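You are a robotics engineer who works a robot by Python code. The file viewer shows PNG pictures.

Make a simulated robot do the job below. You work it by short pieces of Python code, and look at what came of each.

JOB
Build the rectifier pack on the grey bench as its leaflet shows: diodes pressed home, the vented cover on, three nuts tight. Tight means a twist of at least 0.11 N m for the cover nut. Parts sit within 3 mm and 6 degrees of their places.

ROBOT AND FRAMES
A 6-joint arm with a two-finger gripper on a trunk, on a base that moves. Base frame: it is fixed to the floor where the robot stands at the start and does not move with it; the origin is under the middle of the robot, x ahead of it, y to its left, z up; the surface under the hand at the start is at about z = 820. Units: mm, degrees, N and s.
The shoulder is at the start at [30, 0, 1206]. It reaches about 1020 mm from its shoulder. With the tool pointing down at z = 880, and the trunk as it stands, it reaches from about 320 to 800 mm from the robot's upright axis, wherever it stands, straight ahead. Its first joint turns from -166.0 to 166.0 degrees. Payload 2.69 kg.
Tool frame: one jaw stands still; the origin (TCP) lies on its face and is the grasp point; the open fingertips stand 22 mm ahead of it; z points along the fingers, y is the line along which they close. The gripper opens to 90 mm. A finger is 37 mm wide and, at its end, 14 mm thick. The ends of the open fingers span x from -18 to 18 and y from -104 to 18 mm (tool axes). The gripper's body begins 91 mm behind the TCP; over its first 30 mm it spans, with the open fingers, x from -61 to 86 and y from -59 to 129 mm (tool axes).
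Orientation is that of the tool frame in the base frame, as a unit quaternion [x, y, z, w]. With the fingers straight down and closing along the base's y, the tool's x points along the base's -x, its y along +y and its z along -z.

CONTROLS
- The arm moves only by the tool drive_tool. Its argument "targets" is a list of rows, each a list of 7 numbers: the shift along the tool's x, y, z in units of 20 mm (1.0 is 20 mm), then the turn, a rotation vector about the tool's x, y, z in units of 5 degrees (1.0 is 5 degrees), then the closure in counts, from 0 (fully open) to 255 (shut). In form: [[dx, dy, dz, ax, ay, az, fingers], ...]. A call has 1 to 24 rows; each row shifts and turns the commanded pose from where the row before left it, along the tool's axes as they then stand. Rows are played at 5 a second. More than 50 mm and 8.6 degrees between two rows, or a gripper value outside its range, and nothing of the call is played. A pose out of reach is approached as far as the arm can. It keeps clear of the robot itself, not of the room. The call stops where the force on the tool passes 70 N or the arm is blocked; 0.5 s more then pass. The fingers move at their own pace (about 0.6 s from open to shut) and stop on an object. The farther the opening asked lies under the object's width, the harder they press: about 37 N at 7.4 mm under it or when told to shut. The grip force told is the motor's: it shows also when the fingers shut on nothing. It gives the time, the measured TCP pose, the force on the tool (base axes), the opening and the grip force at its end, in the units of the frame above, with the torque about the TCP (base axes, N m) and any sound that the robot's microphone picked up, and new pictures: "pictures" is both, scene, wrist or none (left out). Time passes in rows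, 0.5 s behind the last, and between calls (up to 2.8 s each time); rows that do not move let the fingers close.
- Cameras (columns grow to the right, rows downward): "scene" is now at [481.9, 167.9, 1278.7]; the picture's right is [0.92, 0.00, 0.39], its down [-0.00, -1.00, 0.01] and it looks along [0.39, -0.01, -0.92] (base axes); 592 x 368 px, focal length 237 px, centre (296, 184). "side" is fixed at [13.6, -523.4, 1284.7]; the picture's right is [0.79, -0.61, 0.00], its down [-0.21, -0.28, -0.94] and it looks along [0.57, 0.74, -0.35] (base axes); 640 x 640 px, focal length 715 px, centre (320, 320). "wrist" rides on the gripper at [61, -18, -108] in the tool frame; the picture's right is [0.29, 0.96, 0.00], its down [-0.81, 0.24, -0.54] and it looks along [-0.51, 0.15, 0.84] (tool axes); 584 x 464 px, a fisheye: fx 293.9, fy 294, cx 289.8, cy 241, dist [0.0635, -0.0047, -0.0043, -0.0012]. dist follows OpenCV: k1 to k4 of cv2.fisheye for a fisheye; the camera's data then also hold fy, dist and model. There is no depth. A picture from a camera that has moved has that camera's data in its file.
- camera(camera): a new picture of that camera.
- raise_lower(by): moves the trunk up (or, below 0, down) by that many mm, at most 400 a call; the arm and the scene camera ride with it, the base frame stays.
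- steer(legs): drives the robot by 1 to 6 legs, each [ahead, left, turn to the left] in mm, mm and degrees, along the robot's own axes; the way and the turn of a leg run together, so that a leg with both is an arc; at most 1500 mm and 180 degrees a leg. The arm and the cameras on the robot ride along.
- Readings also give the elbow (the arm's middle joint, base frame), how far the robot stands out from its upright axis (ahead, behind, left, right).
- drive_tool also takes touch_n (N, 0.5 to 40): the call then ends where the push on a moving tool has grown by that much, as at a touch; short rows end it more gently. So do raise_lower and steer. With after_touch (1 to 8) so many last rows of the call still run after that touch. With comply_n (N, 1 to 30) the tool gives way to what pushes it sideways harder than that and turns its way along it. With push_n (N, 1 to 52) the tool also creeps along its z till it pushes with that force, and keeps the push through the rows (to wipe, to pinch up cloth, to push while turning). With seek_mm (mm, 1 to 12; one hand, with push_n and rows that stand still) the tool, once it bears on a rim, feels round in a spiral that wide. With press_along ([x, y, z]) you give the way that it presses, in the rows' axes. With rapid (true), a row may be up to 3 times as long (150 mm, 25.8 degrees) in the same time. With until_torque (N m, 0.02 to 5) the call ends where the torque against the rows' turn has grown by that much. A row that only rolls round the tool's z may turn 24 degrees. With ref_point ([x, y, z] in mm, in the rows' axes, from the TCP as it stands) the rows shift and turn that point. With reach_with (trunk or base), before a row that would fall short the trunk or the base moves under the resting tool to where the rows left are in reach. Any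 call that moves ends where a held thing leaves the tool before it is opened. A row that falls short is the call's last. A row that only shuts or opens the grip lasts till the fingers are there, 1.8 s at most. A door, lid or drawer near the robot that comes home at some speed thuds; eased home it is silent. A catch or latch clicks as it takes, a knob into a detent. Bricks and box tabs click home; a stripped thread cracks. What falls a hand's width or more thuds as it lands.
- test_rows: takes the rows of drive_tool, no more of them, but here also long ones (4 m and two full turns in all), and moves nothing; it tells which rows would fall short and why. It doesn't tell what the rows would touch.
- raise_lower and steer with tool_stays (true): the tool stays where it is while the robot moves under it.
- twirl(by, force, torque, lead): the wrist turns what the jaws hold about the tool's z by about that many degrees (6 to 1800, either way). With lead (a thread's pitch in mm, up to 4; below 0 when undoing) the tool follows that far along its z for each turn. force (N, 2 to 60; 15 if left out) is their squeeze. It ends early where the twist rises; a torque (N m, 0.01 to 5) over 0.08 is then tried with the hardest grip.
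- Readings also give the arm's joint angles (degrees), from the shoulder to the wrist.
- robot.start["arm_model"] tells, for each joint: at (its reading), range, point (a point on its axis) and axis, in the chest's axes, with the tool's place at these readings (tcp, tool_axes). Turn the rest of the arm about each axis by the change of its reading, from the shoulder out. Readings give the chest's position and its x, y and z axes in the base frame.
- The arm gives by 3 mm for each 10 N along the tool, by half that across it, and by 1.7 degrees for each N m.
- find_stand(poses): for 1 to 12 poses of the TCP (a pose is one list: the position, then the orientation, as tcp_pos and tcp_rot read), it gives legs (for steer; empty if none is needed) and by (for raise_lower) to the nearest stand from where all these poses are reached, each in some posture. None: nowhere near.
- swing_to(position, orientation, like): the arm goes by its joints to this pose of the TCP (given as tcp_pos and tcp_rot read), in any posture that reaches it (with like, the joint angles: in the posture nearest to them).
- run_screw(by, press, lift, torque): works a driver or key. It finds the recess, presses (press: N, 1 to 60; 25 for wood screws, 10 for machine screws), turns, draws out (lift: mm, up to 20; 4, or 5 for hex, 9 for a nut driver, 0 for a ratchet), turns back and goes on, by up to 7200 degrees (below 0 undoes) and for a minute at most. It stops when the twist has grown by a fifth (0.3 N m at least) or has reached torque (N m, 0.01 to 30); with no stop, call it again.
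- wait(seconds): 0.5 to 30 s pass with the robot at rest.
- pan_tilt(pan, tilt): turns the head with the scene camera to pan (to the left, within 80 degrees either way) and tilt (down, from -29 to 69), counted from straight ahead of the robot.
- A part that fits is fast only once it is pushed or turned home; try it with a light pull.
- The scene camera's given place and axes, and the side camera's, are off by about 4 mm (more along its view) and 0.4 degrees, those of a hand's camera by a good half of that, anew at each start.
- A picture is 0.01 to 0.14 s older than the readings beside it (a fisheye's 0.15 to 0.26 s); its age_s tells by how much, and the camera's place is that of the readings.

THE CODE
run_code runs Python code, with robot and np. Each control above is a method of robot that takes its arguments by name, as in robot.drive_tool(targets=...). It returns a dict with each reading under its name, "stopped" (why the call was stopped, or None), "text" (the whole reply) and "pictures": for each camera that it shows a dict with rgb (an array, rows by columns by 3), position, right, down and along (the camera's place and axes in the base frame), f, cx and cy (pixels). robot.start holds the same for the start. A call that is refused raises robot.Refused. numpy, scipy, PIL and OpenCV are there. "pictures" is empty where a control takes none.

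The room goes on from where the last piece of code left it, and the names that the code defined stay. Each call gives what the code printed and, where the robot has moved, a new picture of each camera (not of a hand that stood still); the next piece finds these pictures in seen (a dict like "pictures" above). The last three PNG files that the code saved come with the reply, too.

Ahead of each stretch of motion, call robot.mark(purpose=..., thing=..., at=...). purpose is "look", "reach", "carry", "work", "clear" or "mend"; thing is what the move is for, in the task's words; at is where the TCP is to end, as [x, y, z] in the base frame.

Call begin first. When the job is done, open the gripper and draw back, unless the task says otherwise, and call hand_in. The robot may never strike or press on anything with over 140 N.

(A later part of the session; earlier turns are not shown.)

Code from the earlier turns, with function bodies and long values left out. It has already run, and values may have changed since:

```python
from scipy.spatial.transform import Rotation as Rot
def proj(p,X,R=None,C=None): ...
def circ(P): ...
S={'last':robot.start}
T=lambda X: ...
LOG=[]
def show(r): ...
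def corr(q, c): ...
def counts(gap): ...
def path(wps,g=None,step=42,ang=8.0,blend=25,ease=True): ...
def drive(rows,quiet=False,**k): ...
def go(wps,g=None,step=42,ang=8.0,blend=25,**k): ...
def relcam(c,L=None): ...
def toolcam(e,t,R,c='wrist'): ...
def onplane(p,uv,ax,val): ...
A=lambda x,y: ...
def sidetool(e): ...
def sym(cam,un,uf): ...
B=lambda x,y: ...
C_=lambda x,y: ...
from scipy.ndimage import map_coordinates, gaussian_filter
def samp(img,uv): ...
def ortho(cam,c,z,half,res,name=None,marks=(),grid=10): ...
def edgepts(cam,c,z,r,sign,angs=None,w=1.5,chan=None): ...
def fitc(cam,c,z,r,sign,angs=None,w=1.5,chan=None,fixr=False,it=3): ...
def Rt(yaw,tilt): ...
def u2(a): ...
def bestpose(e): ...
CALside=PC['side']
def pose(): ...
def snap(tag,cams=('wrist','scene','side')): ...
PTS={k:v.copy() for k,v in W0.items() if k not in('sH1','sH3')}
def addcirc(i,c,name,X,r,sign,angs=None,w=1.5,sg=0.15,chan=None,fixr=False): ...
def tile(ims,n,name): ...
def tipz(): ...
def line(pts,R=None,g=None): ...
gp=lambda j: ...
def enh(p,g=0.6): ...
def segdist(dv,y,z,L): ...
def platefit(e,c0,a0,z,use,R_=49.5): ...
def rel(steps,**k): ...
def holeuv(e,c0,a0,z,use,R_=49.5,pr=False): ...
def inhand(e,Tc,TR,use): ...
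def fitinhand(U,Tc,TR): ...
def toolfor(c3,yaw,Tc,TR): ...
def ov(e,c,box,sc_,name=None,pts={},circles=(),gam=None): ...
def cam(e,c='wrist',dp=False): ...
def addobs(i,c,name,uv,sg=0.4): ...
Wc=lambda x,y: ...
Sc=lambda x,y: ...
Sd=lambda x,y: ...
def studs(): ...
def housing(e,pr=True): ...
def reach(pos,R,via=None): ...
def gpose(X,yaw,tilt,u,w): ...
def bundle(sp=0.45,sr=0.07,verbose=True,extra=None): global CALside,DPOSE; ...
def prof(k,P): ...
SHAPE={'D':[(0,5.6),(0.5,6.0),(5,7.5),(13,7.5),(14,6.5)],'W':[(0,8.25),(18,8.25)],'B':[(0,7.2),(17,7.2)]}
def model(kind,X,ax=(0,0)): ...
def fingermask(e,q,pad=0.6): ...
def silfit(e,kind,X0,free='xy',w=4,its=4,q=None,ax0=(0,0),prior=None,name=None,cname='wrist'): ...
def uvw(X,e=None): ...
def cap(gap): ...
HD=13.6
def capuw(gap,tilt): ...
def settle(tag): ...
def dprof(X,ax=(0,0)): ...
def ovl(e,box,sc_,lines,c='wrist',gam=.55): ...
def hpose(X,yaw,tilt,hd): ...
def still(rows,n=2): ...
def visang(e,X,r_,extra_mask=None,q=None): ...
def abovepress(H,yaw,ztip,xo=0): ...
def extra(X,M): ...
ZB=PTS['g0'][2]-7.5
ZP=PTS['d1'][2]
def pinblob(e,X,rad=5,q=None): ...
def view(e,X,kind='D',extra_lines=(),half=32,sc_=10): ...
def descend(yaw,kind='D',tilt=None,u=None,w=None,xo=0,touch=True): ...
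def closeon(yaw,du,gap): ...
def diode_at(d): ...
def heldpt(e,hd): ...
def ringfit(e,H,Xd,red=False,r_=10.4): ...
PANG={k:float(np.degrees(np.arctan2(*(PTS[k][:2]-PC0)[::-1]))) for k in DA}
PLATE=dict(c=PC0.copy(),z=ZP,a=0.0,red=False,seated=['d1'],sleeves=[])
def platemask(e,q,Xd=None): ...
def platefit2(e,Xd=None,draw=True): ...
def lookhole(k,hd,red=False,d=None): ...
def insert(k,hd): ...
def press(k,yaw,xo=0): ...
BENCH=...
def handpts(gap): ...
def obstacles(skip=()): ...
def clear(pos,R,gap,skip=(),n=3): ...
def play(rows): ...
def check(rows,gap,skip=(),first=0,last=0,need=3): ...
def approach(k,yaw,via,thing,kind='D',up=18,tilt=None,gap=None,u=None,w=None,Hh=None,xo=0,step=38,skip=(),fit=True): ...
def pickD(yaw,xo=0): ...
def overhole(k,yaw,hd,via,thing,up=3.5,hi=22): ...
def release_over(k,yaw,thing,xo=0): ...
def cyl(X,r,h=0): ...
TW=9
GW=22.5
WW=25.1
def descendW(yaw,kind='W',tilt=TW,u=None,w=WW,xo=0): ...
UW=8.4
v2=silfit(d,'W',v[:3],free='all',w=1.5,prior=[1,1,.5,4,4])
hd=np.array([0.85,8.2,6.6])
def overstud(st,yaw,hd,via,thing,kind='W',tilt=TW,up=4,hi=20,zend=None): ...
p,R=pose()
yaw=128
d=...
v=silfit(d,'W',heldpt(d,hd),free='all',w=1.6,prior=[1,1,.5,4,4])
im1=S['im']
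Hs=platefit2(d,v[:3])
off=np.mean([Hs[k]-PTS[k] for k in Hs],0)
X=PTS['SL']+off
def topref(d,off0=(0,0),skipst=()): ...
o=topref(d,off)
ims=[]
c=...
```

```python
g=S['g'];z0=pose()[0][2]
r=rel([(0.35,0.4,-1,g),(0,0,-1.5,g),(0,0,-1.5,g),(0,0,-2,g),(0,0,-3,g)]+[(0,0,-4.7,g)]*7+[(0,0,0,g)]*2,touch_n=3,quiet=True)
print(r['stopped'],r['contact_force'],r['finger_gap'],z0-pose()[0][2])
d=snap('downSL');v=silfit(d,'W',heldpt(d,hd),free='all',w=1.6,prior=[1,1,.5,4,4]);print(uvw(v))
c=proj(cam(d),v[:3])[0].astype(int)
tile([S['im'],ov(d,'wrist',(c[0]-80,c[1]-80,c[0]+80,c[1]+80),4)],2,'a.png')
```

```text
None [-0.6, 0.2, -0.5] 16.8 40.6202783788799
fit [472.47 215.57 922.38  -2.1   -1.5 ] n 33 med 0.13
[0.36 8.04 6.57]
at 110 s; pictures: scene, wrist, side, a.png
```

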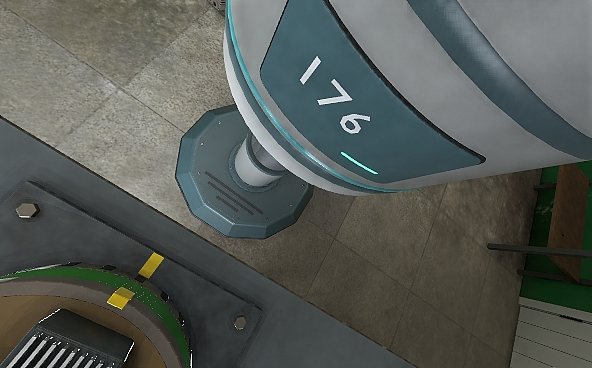

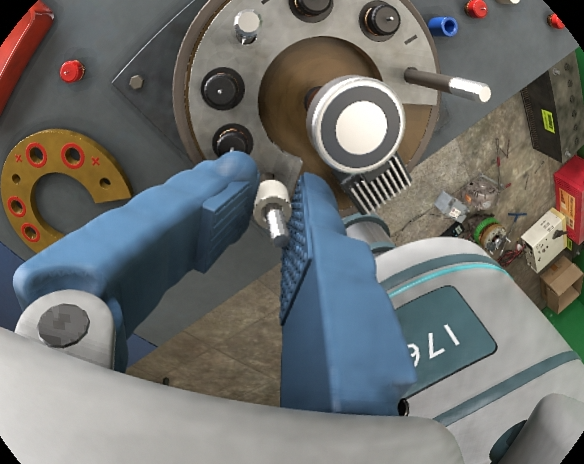

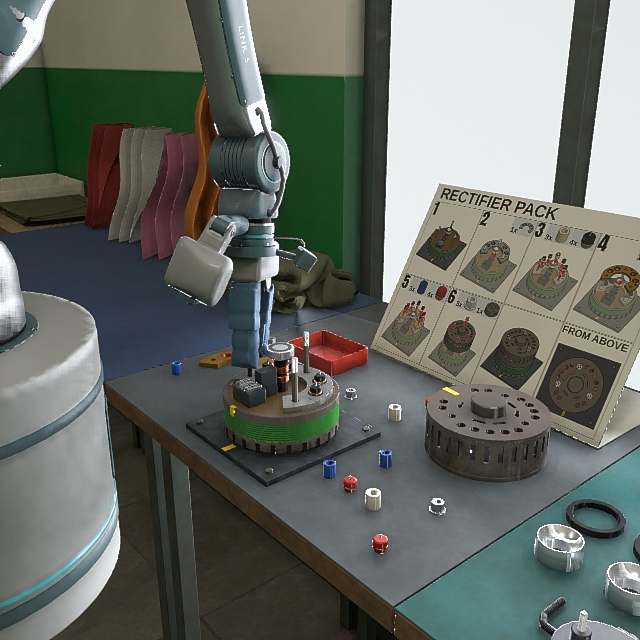

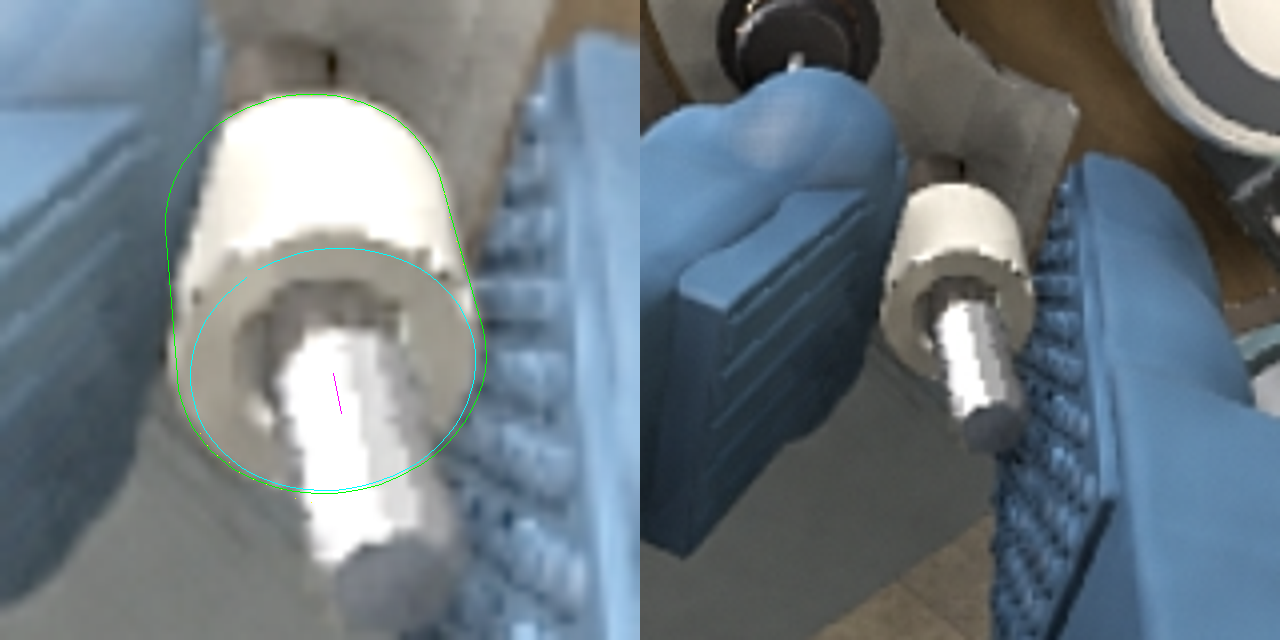

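```python
print([(y_,*clear(*hpose(np.r_[PTS['W2'][:2],ZB],y_,TW,(0,UW+1.3,WW)),GW,['W2'],1)[0]) for y_ in range(95,151,5)])
GW=23.5
def letgo(thing,gap,up):
    p,R=pose();g=counts(gap)
    robot.mark(purpose='clear',thing=thing,at=[float(x) for x in p+[0,0,up]])
    r=rel([(0,0,0,g)]*3,quiet=True);print('opened',r['finger_gap'],[l for l in r['text'].split('\n') if 'heard' in l])
letgo('white spacer',GW,50)
d=snap('letSL');c=proj(cam(d),PTS['SL']-[0,0,35])[0].astype(int);imA=ov(d,'wrist',(c[0]-80,c[1]-80,c[0]+80,c[1]+80),4)
S['more']['spSL']=(PTS['SL'][:2],8.5,ZP,ZP+18)
p,R=pose();yaw=122
pg,Rg=hpose(np.r_[PTS['W2'][:2],ZB],yaw,TW,(0,UW+1.3,WW))
via=[(p+[0,0,62],R),(np.array([570,150,995.]),Rg),(pg+[0,0,125],Rg)]
rows=path(via+[(pg+[0,0,52],Rg),(pg+[0,0,24],Rg)],counts(GW),step=38,blend=22)
print([clear(*x,GW,['W2'],1)[0] for x in play(rows)])
imA.save('a.png')
```

```text
[(95, -4.1, 'bearing'), (100, 7.2, 'bearing'), (105, 7.7, 'SR'), (110, 4.3, 'SR'), (115, 13.4, 'SR'), (120, 16.5, 'R3'), (125, 19.5, 'R3'), (130, 20.6, 'R3'), (135, 22.0, 'R3'), (140, 23.5, 'R3'), (145, 25.2, 'R3'), (150, 27.1, 'R3')]
opened 23.7 []
[(4.6, 'SL'), (17.0, 'SL'), (25.7, 'SL'), (28.2, 'SF'), (27.7, 'SF'), (44.9, 'SF'), (72.9, 'SF'), (67.7, 'cover'), (42.9, 'cover'), (32.2, 'R3'), (22.2, 'R3')]
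at 111 s; pictures: scene, wrist, side, a.png
```

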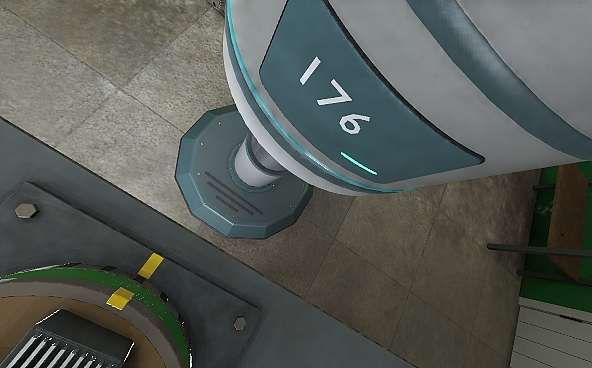

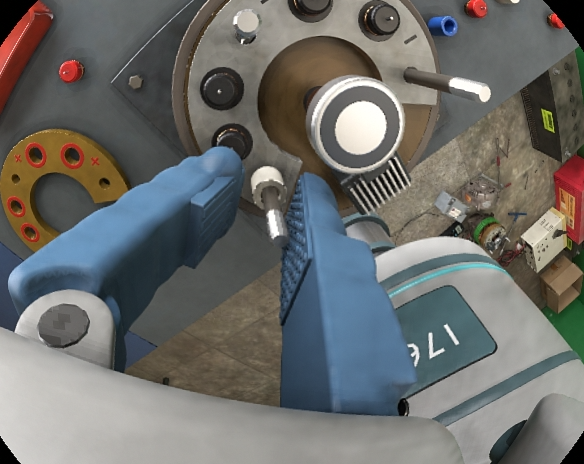

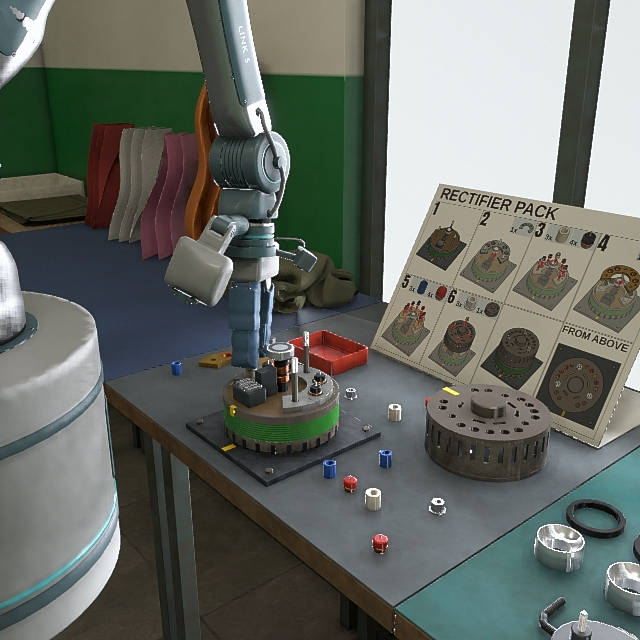

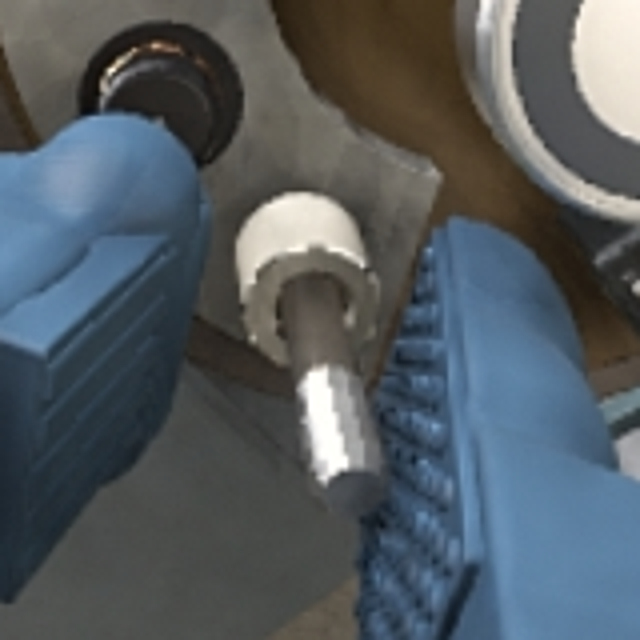

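```python
d=approach('W2',yaw,via,'white spacer',kind='W',up=24,tilt=TW,gap=GW,u=UW+1.3,w=WW,skip=('SL',))
im0=S['im']
assert np.linalg.norm(S['v'][:2]-PTS['W2'][:2])<3
d=descendW(yaw,u=UW+1.0)
c=proj(cam(d),S['v'])[0].astype(int)
tile([im0,S['im']],2,'a.png')
```

```text
rows 13 least clearance (7.2, 'spSL', 0) every row is in reach
fit [631.42 105.93 835.28   0.     0.  ] n 61 med 0.2
offset from plan [-1.4   0.46 -0.44]
stopped in row 9: th [-0.1, 0.3, 1.7] [-0.04, 0.0, 0.0] dz -0.08053438704826021
fit [632.36 105.48 835.28   0.     0.  ] n 69 med 0.19
before closing [0.72 8.95 7.04]
at 116 s; pictures: scene, wrist, side, a.png
```

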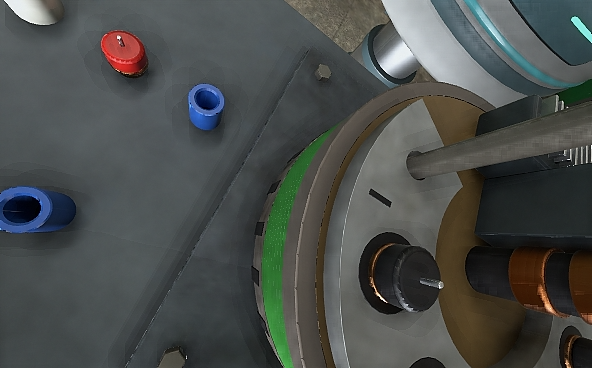

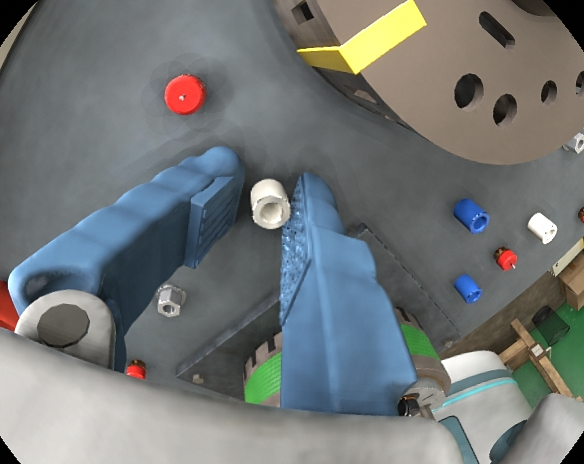

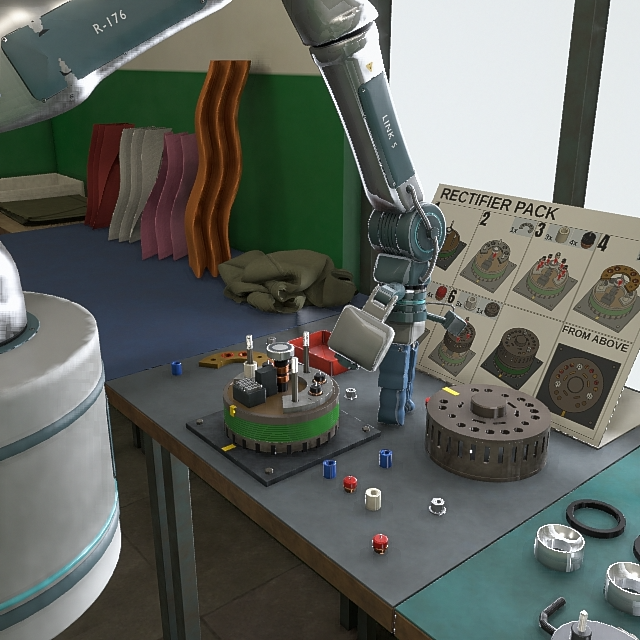

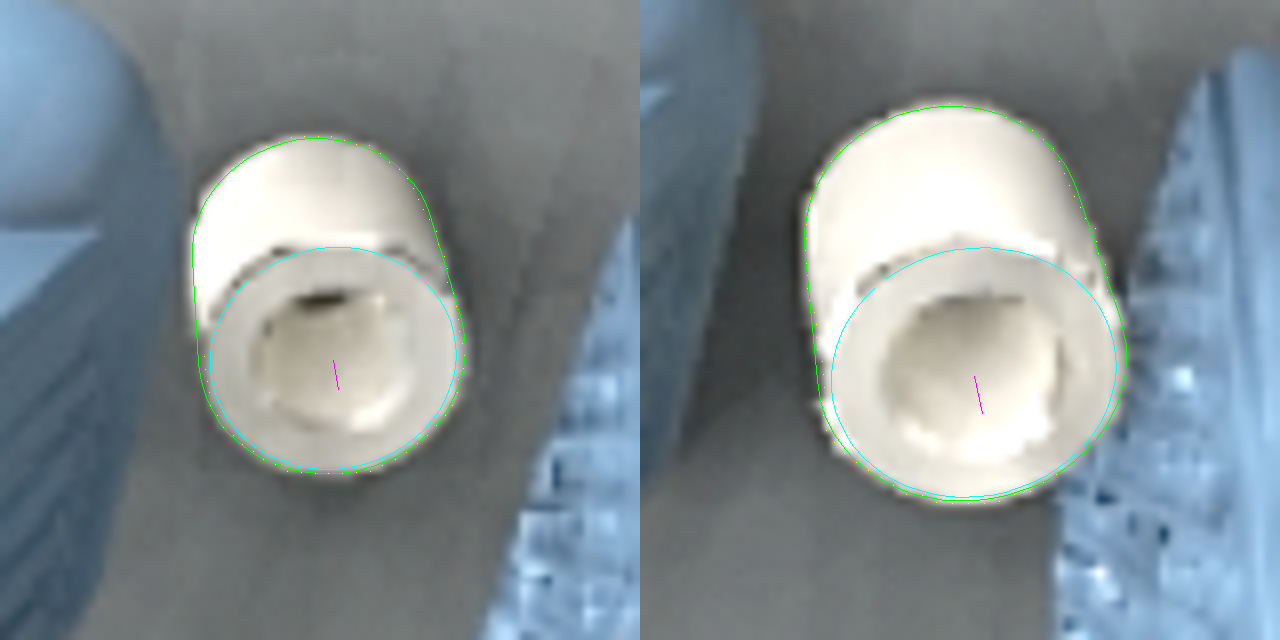

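```python
def gripW(yaw,kind='W',U=8.25,gap=13.8,w=None):
    hx=uvw(S['v']);du=hx[1]-U;assert -1<du<2.5
    d=closeon(yaw,du,gap);hd=np.array([hx[0],U,hx[2]-0.4 if w is None else w])
    v=silfit(d,kind,heldpt(d,hd),free='all',w=1.8,prior=[1,1,.4,4,4]);hd=uvw(v);print('in hand',hd)
    assert d['r']['grasp_force']>8 and abs(v[3])<4 and abs(v[4])<4
    return d,hd
def lookstud(d,st,hd,kind='W'):
    Hh=SHAPE[kind][-1][0]
    v=silfit(d,kind,heldpt(d,hd),free='all',w=1.6,prior=[1,1,.4,4,4]);print('in hand',uvw(v));im1=S['im']
    Hs=platefit2(d,v[:3]);off=np.mean([Hs[k][:2] for k in Hs],0)-np.mean([PLATE['c']+50*u2(PANG[k]+PLATE['a'])[:2] for k in Hs],0);o=topref(d,off)
    o=off if o is None else (o+off)/2
    X=PTS[st]+[*o,0];bot=v[:3]-Hh*Rot.from_rotvec(np.radians([v[3]/2,v[4]/2,0])).apply([0,0,1]);print('stud - bottom',X-bot)
    c=proj(cam(d),X-[0,0,12])[0].astype(int)
    tile([im1,ovl(d,(c[0]-53,c[1]-53,c[0]+53,c[1]+53),6,[cyl(X,4),cyl(X,4.55,942.7-PLATE['z']),cyl(X,4,22),cyl(bot,4.5)],gam=.8)],2,'a.png');return X-bot
d,hd=gripW(yaw);del BENCH['W2']
p,R=pose();yaw=106
d=overstud('SF',yaw,hd,lambda pg,Rg:[(p+[0,0,45],R),(np.array([612,115,975.]),R),(np.array([565,155,pg[2]+22]),Rg)],'white spacer')
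e=lookstud(d,'SF',hd)
```

```text
gap 16.7 grip 14.1 [-0.2, 0.2, 1.4] None
fit [631.92 105.54 836.12  -0.67   0.66] n 37 med 0.11
in hand [0.8  8.21 6.66]
rows 11 least clearance (9.1, 'SF', 8) every row is in reach
None 16.7 [2.8, 32.0, 0.0, 123.2, -5.2, 33.3, -104.1]
fit [536.45 179.41 962.7   -0.99   1.44] n 37 med 0.1
in hand [0.77 8.33 6.7 ]
plate [-0.68  1.2 ] yaw -0.24 {'d1': 41, 'd2': 48, 'd4': 0, 'd5': 3} res 0.1
bearing [-0.91  1.15] 14.74 0.09 45
bearing [-0.9   1.38] 9.65 0.11 50
stud - bottom [-0.09  0.64 -1.98]
at 120 s; pictures: scene, wrist, side, a.png
```

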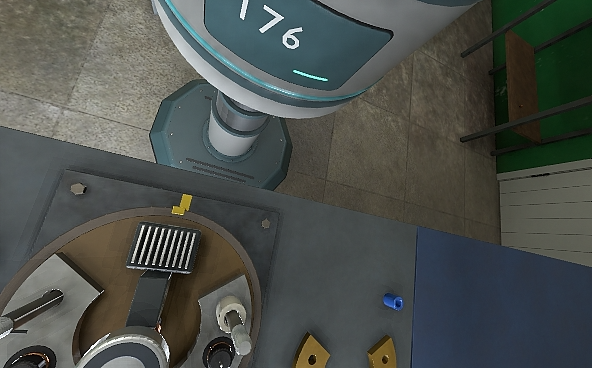

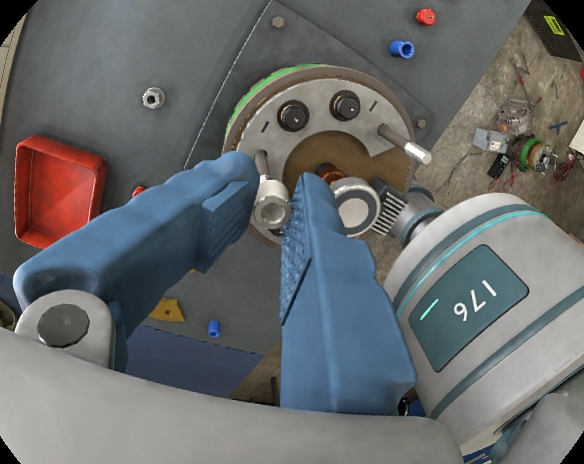

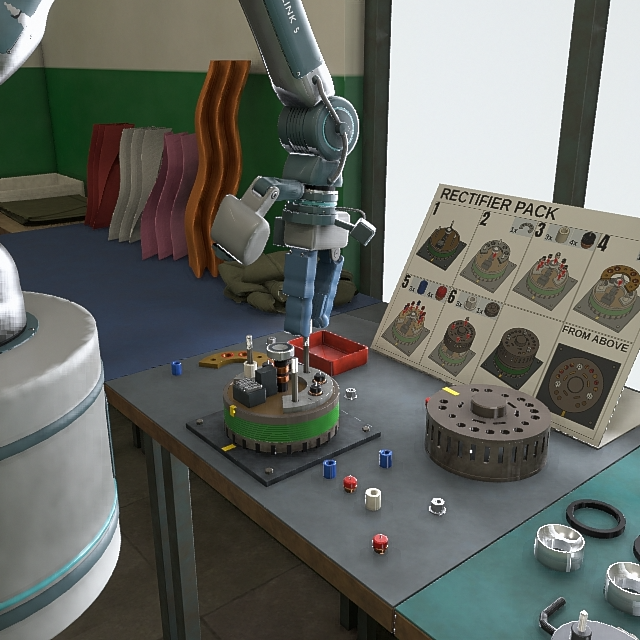

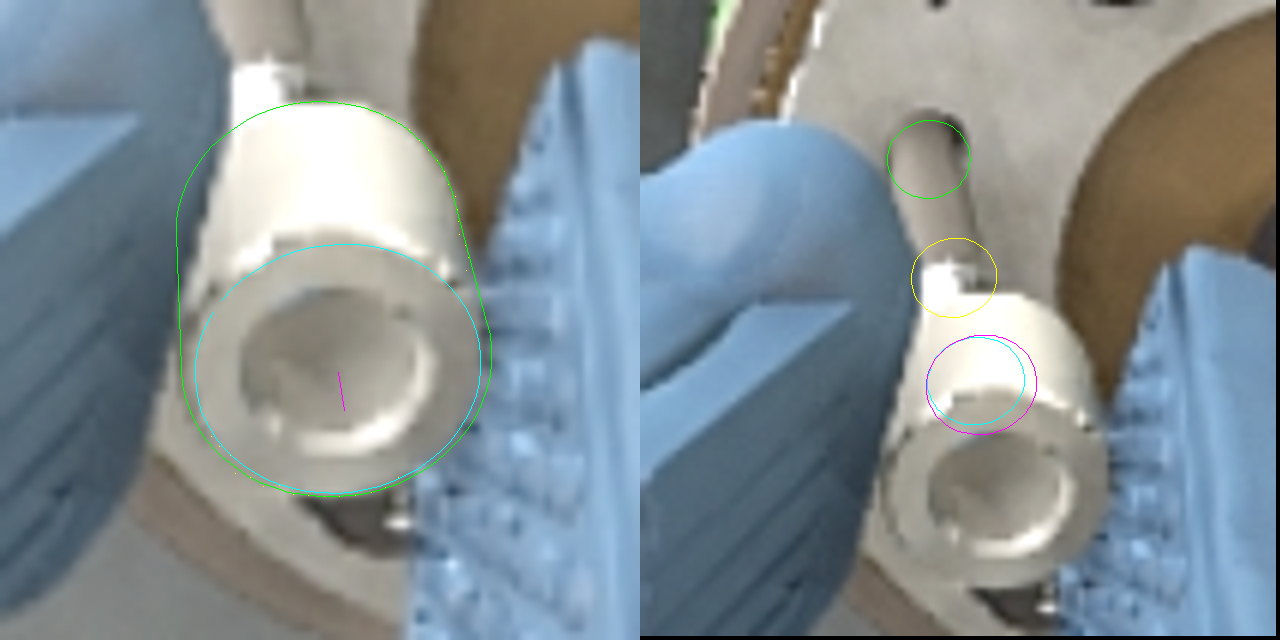

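```python
def slide(e,hd,kind='W',depth=42,tag='down'):
    g=S['g'];z0=pose()[0][2];n=int(np.ceil((depth-9)/4.8))
    r=rel([(e[0],e[1],-1,g),(0,0,-1.5,g),(0,0,-1.5,g),(0,0,-2,g),(0,0,-3,g)]+[(0,0,-(depth-9)/n,g)]*n+[(0,0,0,g)]*2,touch_n=3,quiet=True)
    print(r['stopped'],r['contact_force'],r['finger_gap'],'down',z0-pose()[0][2])
    d=snap(tag);v=silfit(d,kind,heldpt(d,hd),free='all',w=1.6,prior=[1,1,.5,4,4]);print(uvw(v))
    c=proj(cam(d),v[:3])[0].astype(int)
    tile([S['im'],ov(d,'wrist',(c[0]-80,c[1]-80,c[0]+80,c[1]+80),4)],2,'a.png');return r,d
r,d=slide(e[:2]+0.2*u2(yaw-90)[:2]+[0,-0.15],hd)
```

```text
stopped in row 4: the force on the tool changed by as much as was asked; the commanded pose now lies on the row's line, as far along as the tool got [1.6, -0.1, 0.2] 16.7 down 3.0985023019605933
fit [537.12 179.9  960.26  -1.17   2.35] n 36 med 0.1
[0.77 8.51 6.65]
at 121 s; pictures: scene, wrist, side, a.png
```

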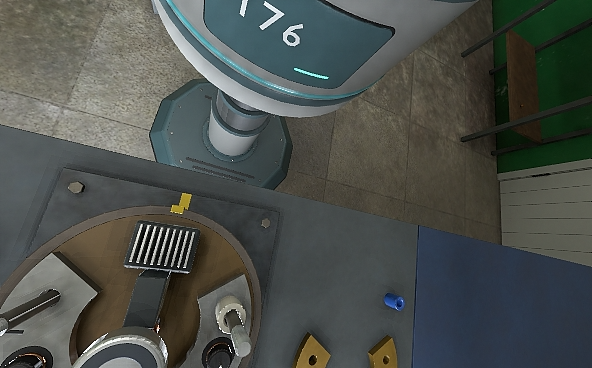

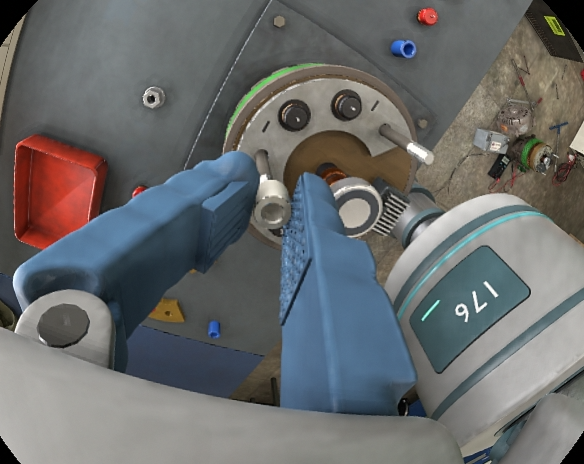

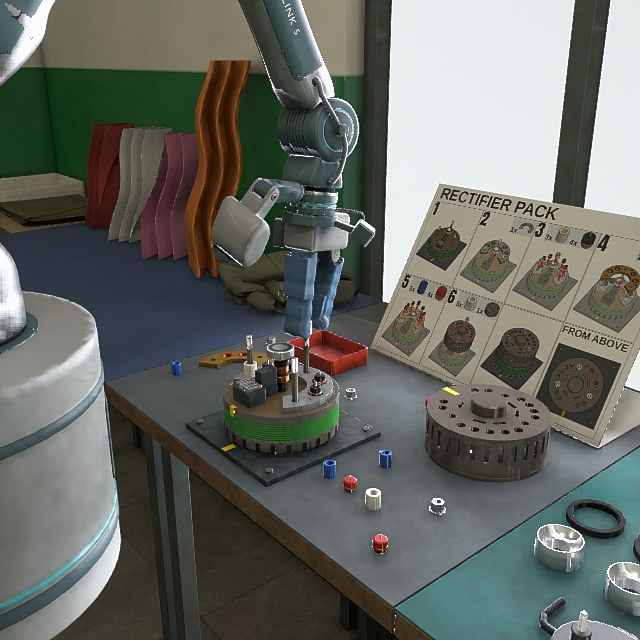

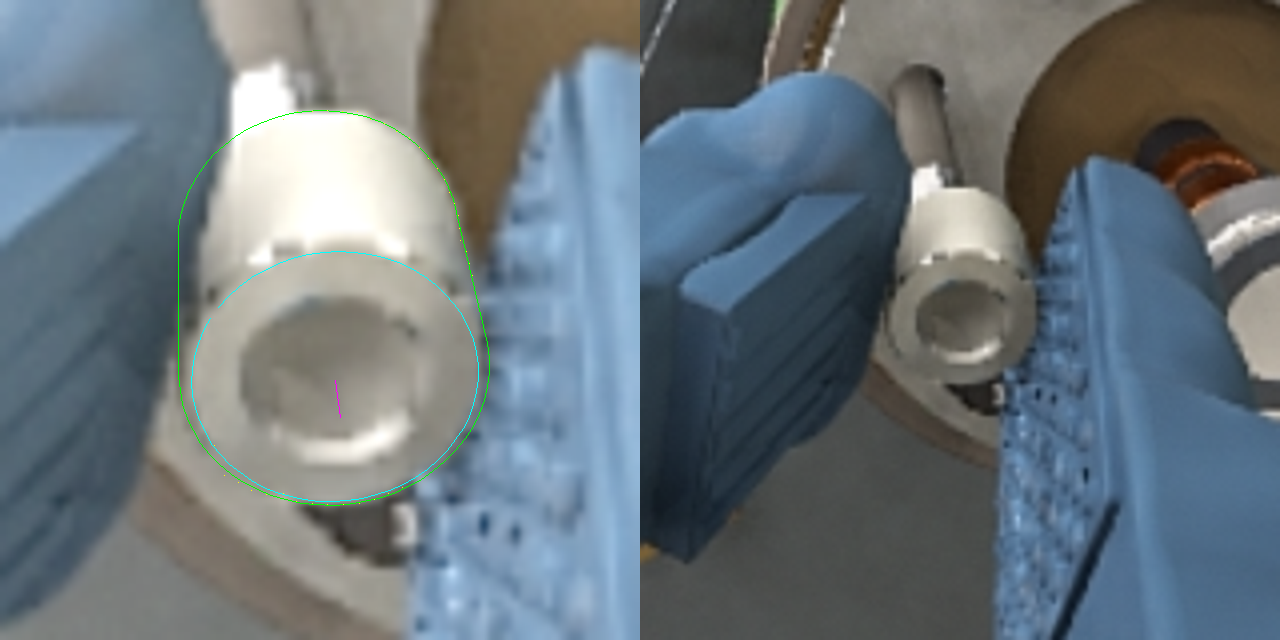

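```python
e=lookstud(d,'SF',hd)
def studlat(d,X,zs=(895,900,905,910,914),r_=4.0,chan=None):
    q=cam(d);C=np.array(q['position']);out=[]
    for z in zs:
        P=np.r_[X[:2],z];t=np.cross(P-C,[0,0,1.]);t/=np.linalg.norm(t);ts=np.arange(-7,7.01,.05)
        V=np.mean([samp(q['rgb'].astype(float),proj(q,P+[0,0,dz]+ts[:,None]*t)) for dz in(-2,-1,0,1,2)],0)
        G=np.linalg.norm(np.gradient(gaussian_filter(V,(4,0),mode='nearest'),axis=0),axis=1)
        a=ts[np.argmax(G*(ts<-2)*(ts>-6))];b_=ts[np.argmax(G*(ts>2)*(ts<6))];out.append((z,round(a,2),round(b_,2)))
    return t,out
print(studlat(d,PTS['SF']+[-0.8,1.2,0]))
for ee in LOG[-12:]:
    if ee['tag'] in('overSL','overSF'):print(ee['tag'],studlat(ee,PTS[ee['tag'][4:]]+([0.8,1.25,0] if ee['tag']=='overSL' else [-0.8,1.2,0])))
```

```text
fit [537.09 179.89 960.26  -1.1    2.21] n 36 med 0.1
in hand [0.77 8.48 6.65]
plate [0.   0.83] yaw -0.22 {'d1': 40, 'd2': 41, 'd4': 0, 'd5': 3} res 0.09
bearing [0.23 0.65] 14.74 0.1 47
bearing [0.23 0.66] 9.52 0.09 53
stud - bottom [ 0.3  -0.3   0.47]
(array([ 0.74,  0.67, -0.  ]), [(895, np.float64(-3.45), np.float64(4.6)), (900, np.float64(-3.3), np.float64(4.5)), (905, np.float64(-3.3), np.float64(4.2)), (910, np.float64(-3.2), np.float64(3.6)), (914, np.float64(-3.35), np.float64(3.3))])
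overSL (array([ 0.44,  0.9 , -0.  ]), [(895, np.float64(-4.3), np.float64(4.4)), (900, np.float64(-3.8), np.float64(2.7)), (905, np.float64(-3.75), np.float64(3.2)), (910, np.float64(-3.55), np.float64(3.35)), (914, np.float64(-3.6), np.float64(2.05))])
overSF (array([ 0.75,  0.66, -0.  ]), [(895, np.float64(-3.75), np.float64(4.45)), (900, np.float64(-3.5), np.float64(4.1)), (905, np.float64(-3.5), np.float64(3.7)), (910, np.float64(-3.35), np.float64(3.15)), (914, np.float64(-3.4), np.float64(2.75))])
at 121 s; pictures: a.png
```

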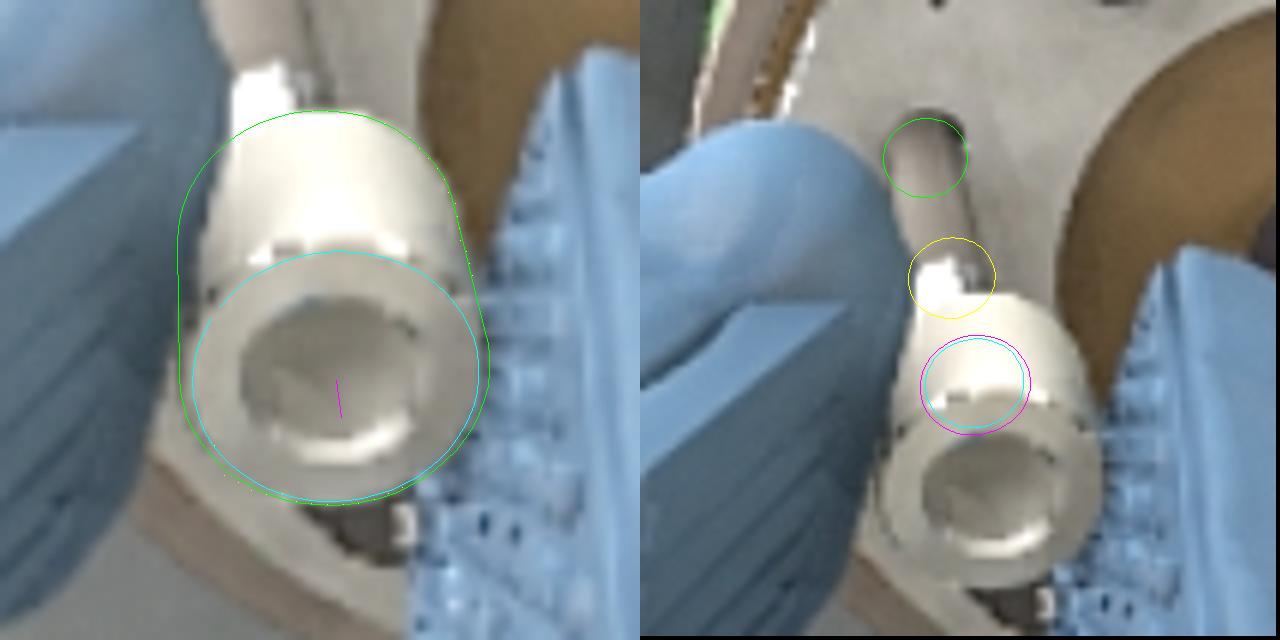

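```python
r,d=slide([0.7,-0.25],hd,depth=39)
```

```text
None [-0.1, -0.5, 0.2] 16.7 down 38.505946537367095
fit [536.89 180.03 921.87  -2.26   0.78] n 35 med 0.13
[0.49 8.39 6.6 ]
at 125 s; pictures: scene, wrist, side, a.png
```

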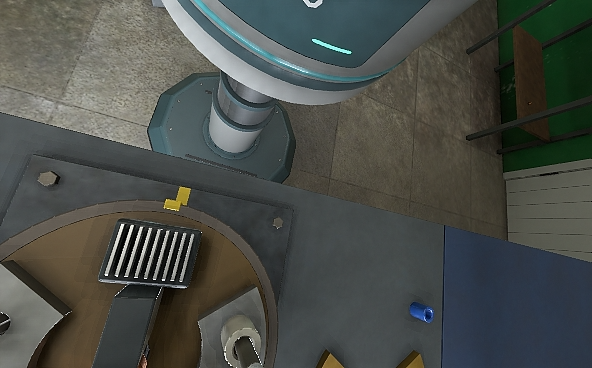

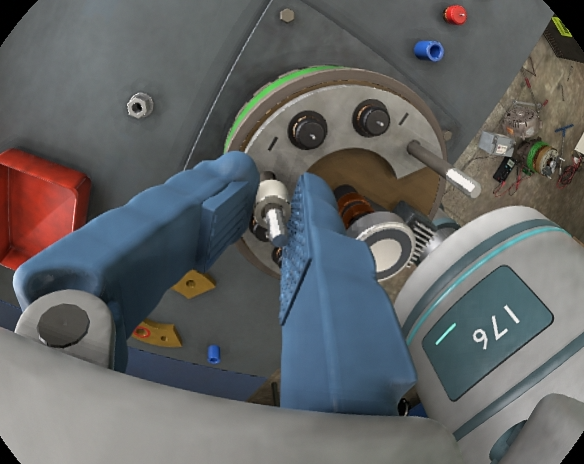

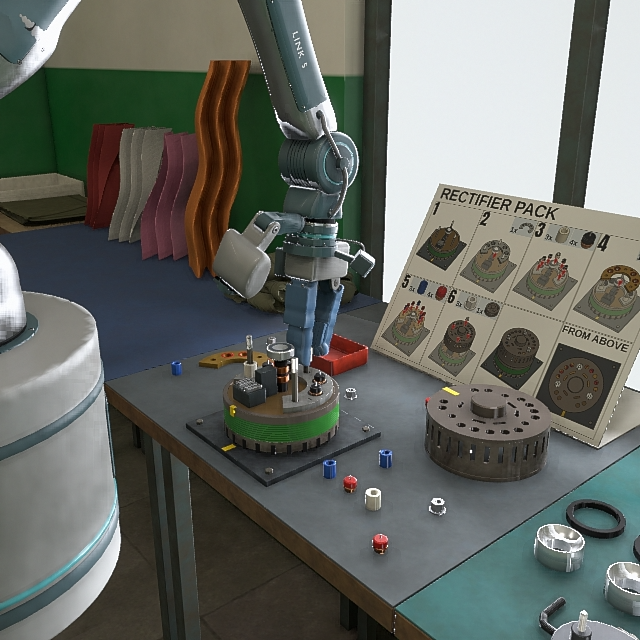

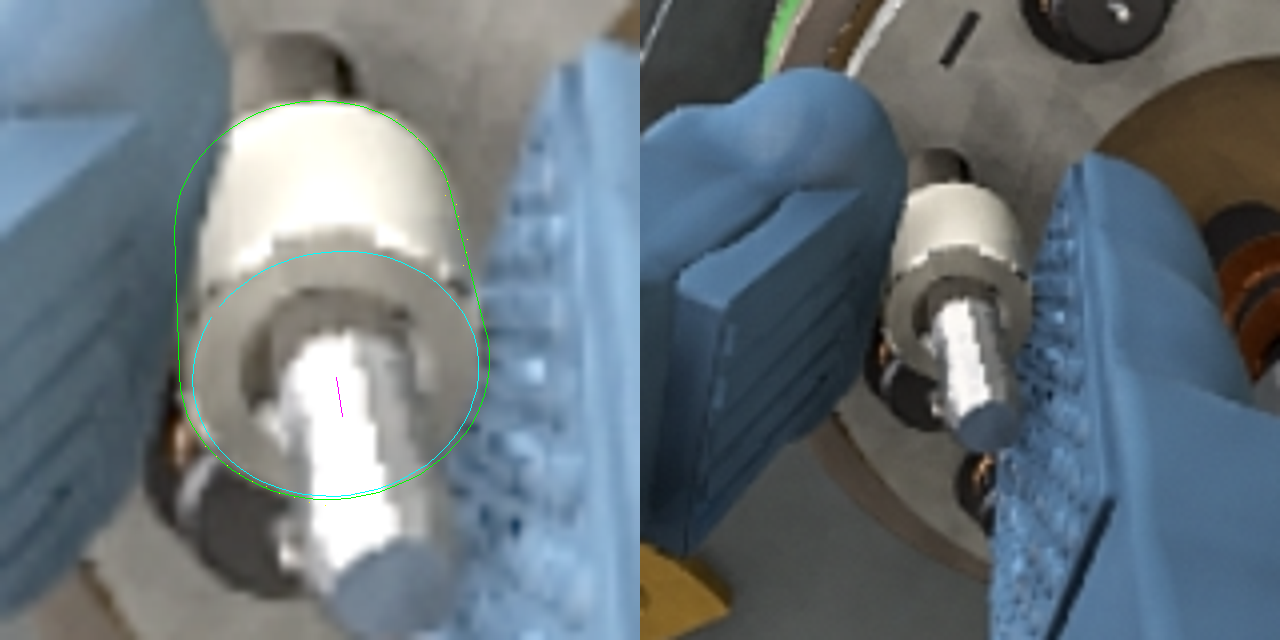

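```python
letgo('white spacer',GW,50)
S['more']['spSF']=(PTS['SF'][:2],8.5,ZP,ZP+18)
p,R=pose();yaw=86
pg,Rg=hpose(np.r_[PTS['W1'][:2],ZB],yaw,TW,(0,UW+1.3,WW))
via=[(p+[0,0,62],R),(np.array([500,70,985.]),Rt(92,TW)),(pg+[0,5,100],Rg)]
rows=path(via+[(pg+[0,0,52],Rg),(pg+[0,0,24],Rg)],counts(GW),step=38,blend=22)
print([clear(*x,GW,['W1'],1)[0] for x in play(rows)])
d=approach('W1',yaw,via,'white spacer',kind='W',up=24,tilt=TW,gap=GW,u=UW+1.3,w=WW,skip=('SF',))
im0=S['im']
assert np.linalg.norm(S['v'][:2]-PTS['W1'][:2])<3
d=descendW(yaw,u=UW+1.0)
tile([im0,S['im']],2,'a.png')
```

```text
opened 23.5 []
[(4.3, 'SF'), (17.3, 'SF'), (25.6, 'SF'), (25.9, 'SR'), (29.2, 'SR'), (52.1, 'SR'), (82.0, 'SR'), (84.5, 'R2'), (57.8, 'R2'), (26.2, 'R2'), (17.9, 'R2')]
rows 13 least clearance (6.6, 'spSF', 0) every row is in reach
fit [472.17 -26.95 835.28   0.     0.  ] n 59 med 0.2
offset from plan [-1.93 -0.27  1.64]
stopped in row 9: th [-0.3, -0.8, 1.3] [-0.04, 0.0, 0.0] dz -1.0805343870482602
fit [472.42 -28.87 835.28   0.     0.  ] n 70 med 0.2
before closing [0.92 9.75 6.63]
at 131 s; pictures: scene, wrist, side, a.png
```

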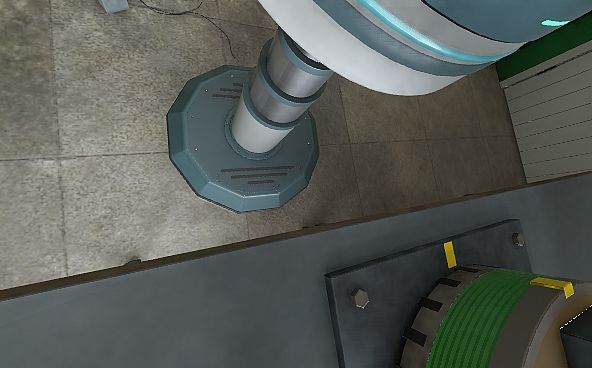

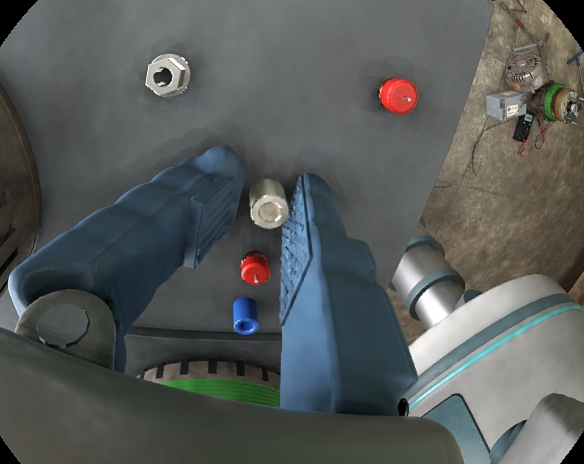

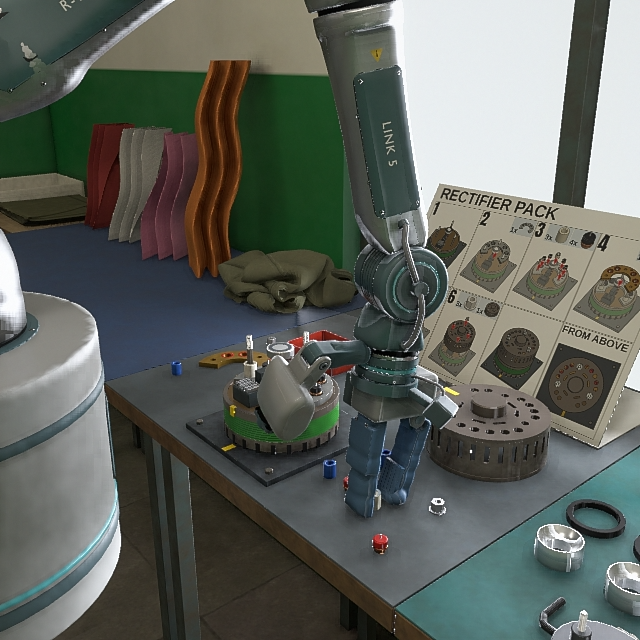

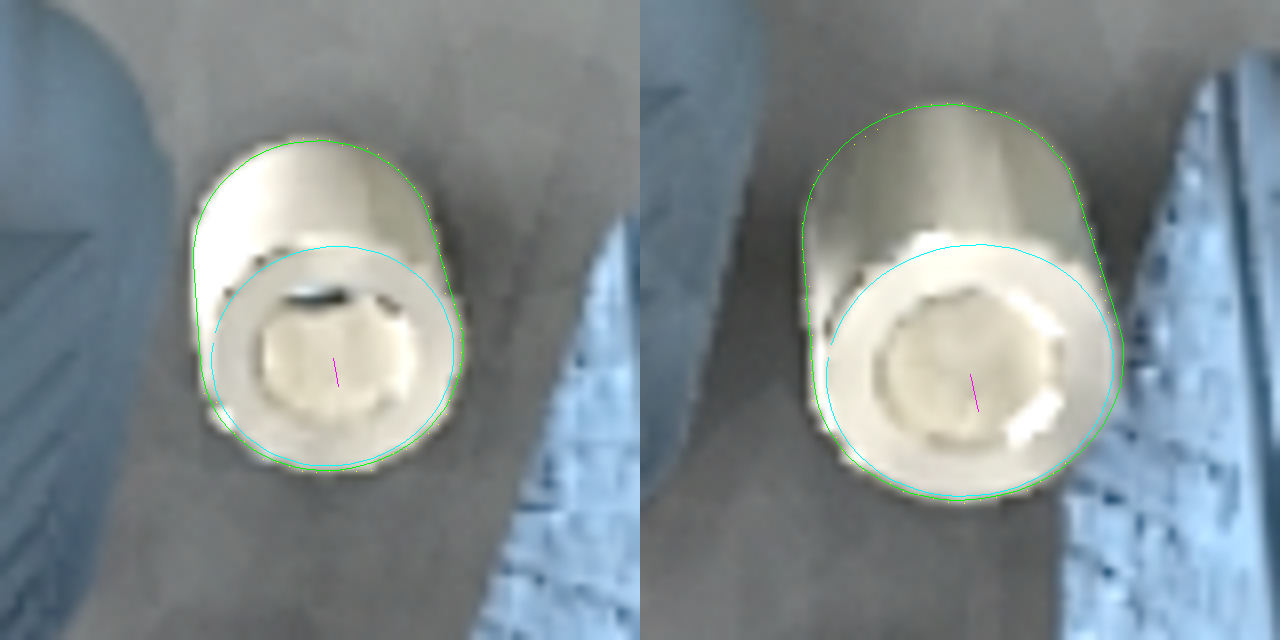

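```python
d,hd=gripW(yaw);del BENCH['W1']
p,R=pose();yaw=86
d=overstud('SR',yaw,hd,lambda pg,Rg:[(p+[0,0,50],R),(np.array([466,25,965.]),R),(np.array([467,85,pg[2]+22]),Rg)],'white spacer')
v=silfit(d,'W',heldpt(d,hd),free='all',w=1.6,prior=[1,1,.4,4,4]);print('in hand',uvw(v));im1=S['im']
X=PTS['SR'];c=proj(cam(d),X-[0,0,12])[0].astype(int)
tile([im1,ovl(d,(c[0]-53,c[1]-53,c[0]+53,c[1]+53),6,[cyl(X,4),cyl(X,4.55,56),cyl(X,4,22),cyl(v[:3],4.5,18)],gam=.8)],2,'a.png')
```

```text
gap 15.6 grip 7.4 [-0.5, 0.5, 2.9] None
fit [471.15 -28.95 834.21   0.12 -12.24] n 33 med 0.38
in hand [0.98 6.47 8.53]
Traceback (most recent call last):
  File "code104", line 1, in <module>
    d,hd=gripW(yaw);del BENCH['W1']
         ~~~~~^^^^^
  File "code99", line 5, in gripW
    assert d['r']['grasp_force']>8 and abs(v[3])<4 and abs(v[4])<4
           ^^^^^^^^^^^^^^^^^^^^^^^^^^^^^^^^^^^^^^^^^^^^^^^^^^^^^^^
AssertionError
at 133 s; pictures: scene, wrist, side
```

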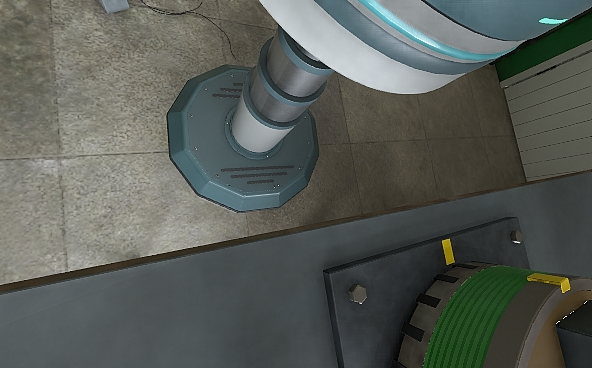

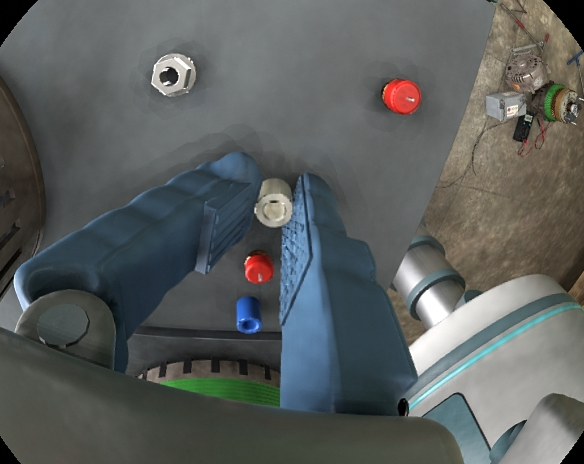

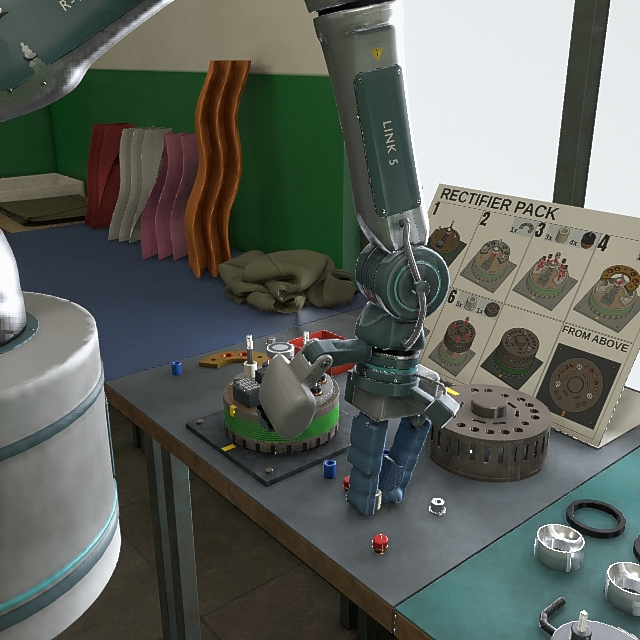

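```python
d=LOG[-1];c=proj(cam(d),S['v'])[0].astype(int);box=(c[0]-50,c[1]-50,c[0]+50,c[1]+50)
g1=[e for e in LOG if e['tag']=='grip'][-2]
u=proj(CALside,PTS['W1']-[0,0,9])[0].astype(int)
tile([S['im'],ov(d,'wrist',box,6.4,gam=.7),ov(g1,'wrist',box,6.4,gam=.7),ov(d,'side',(u[0]-32,u[1]-32,u[0]+32,u[1]+32),10,gam=.7)],2,'a.png')
print(LOG[-2]['p'],d['p'],bestpose(LOG[-2])[0],bestpose(d)[0])
for ee in LOG[-2:]:print(pinblob(ee,np.r_[PTS['R1'][:2],ZB+HD],rad=6)[0],pinblob(ee,np.r_[PTS['R2'][:2],ZB+HD],rad=6)[0])
```

```text
[463.4 -26.6 841.3] [465.3 -27.7 842.3] [462.76 -27.26 841.91] [464.77 -27.51 842.74]
[427.87 -89.29 830.88] [472.53  10.28 830.88]
[427.89 -89.8  830.88] [472.52   9.23 830.88]
at 133 s; pictures: a.png
```

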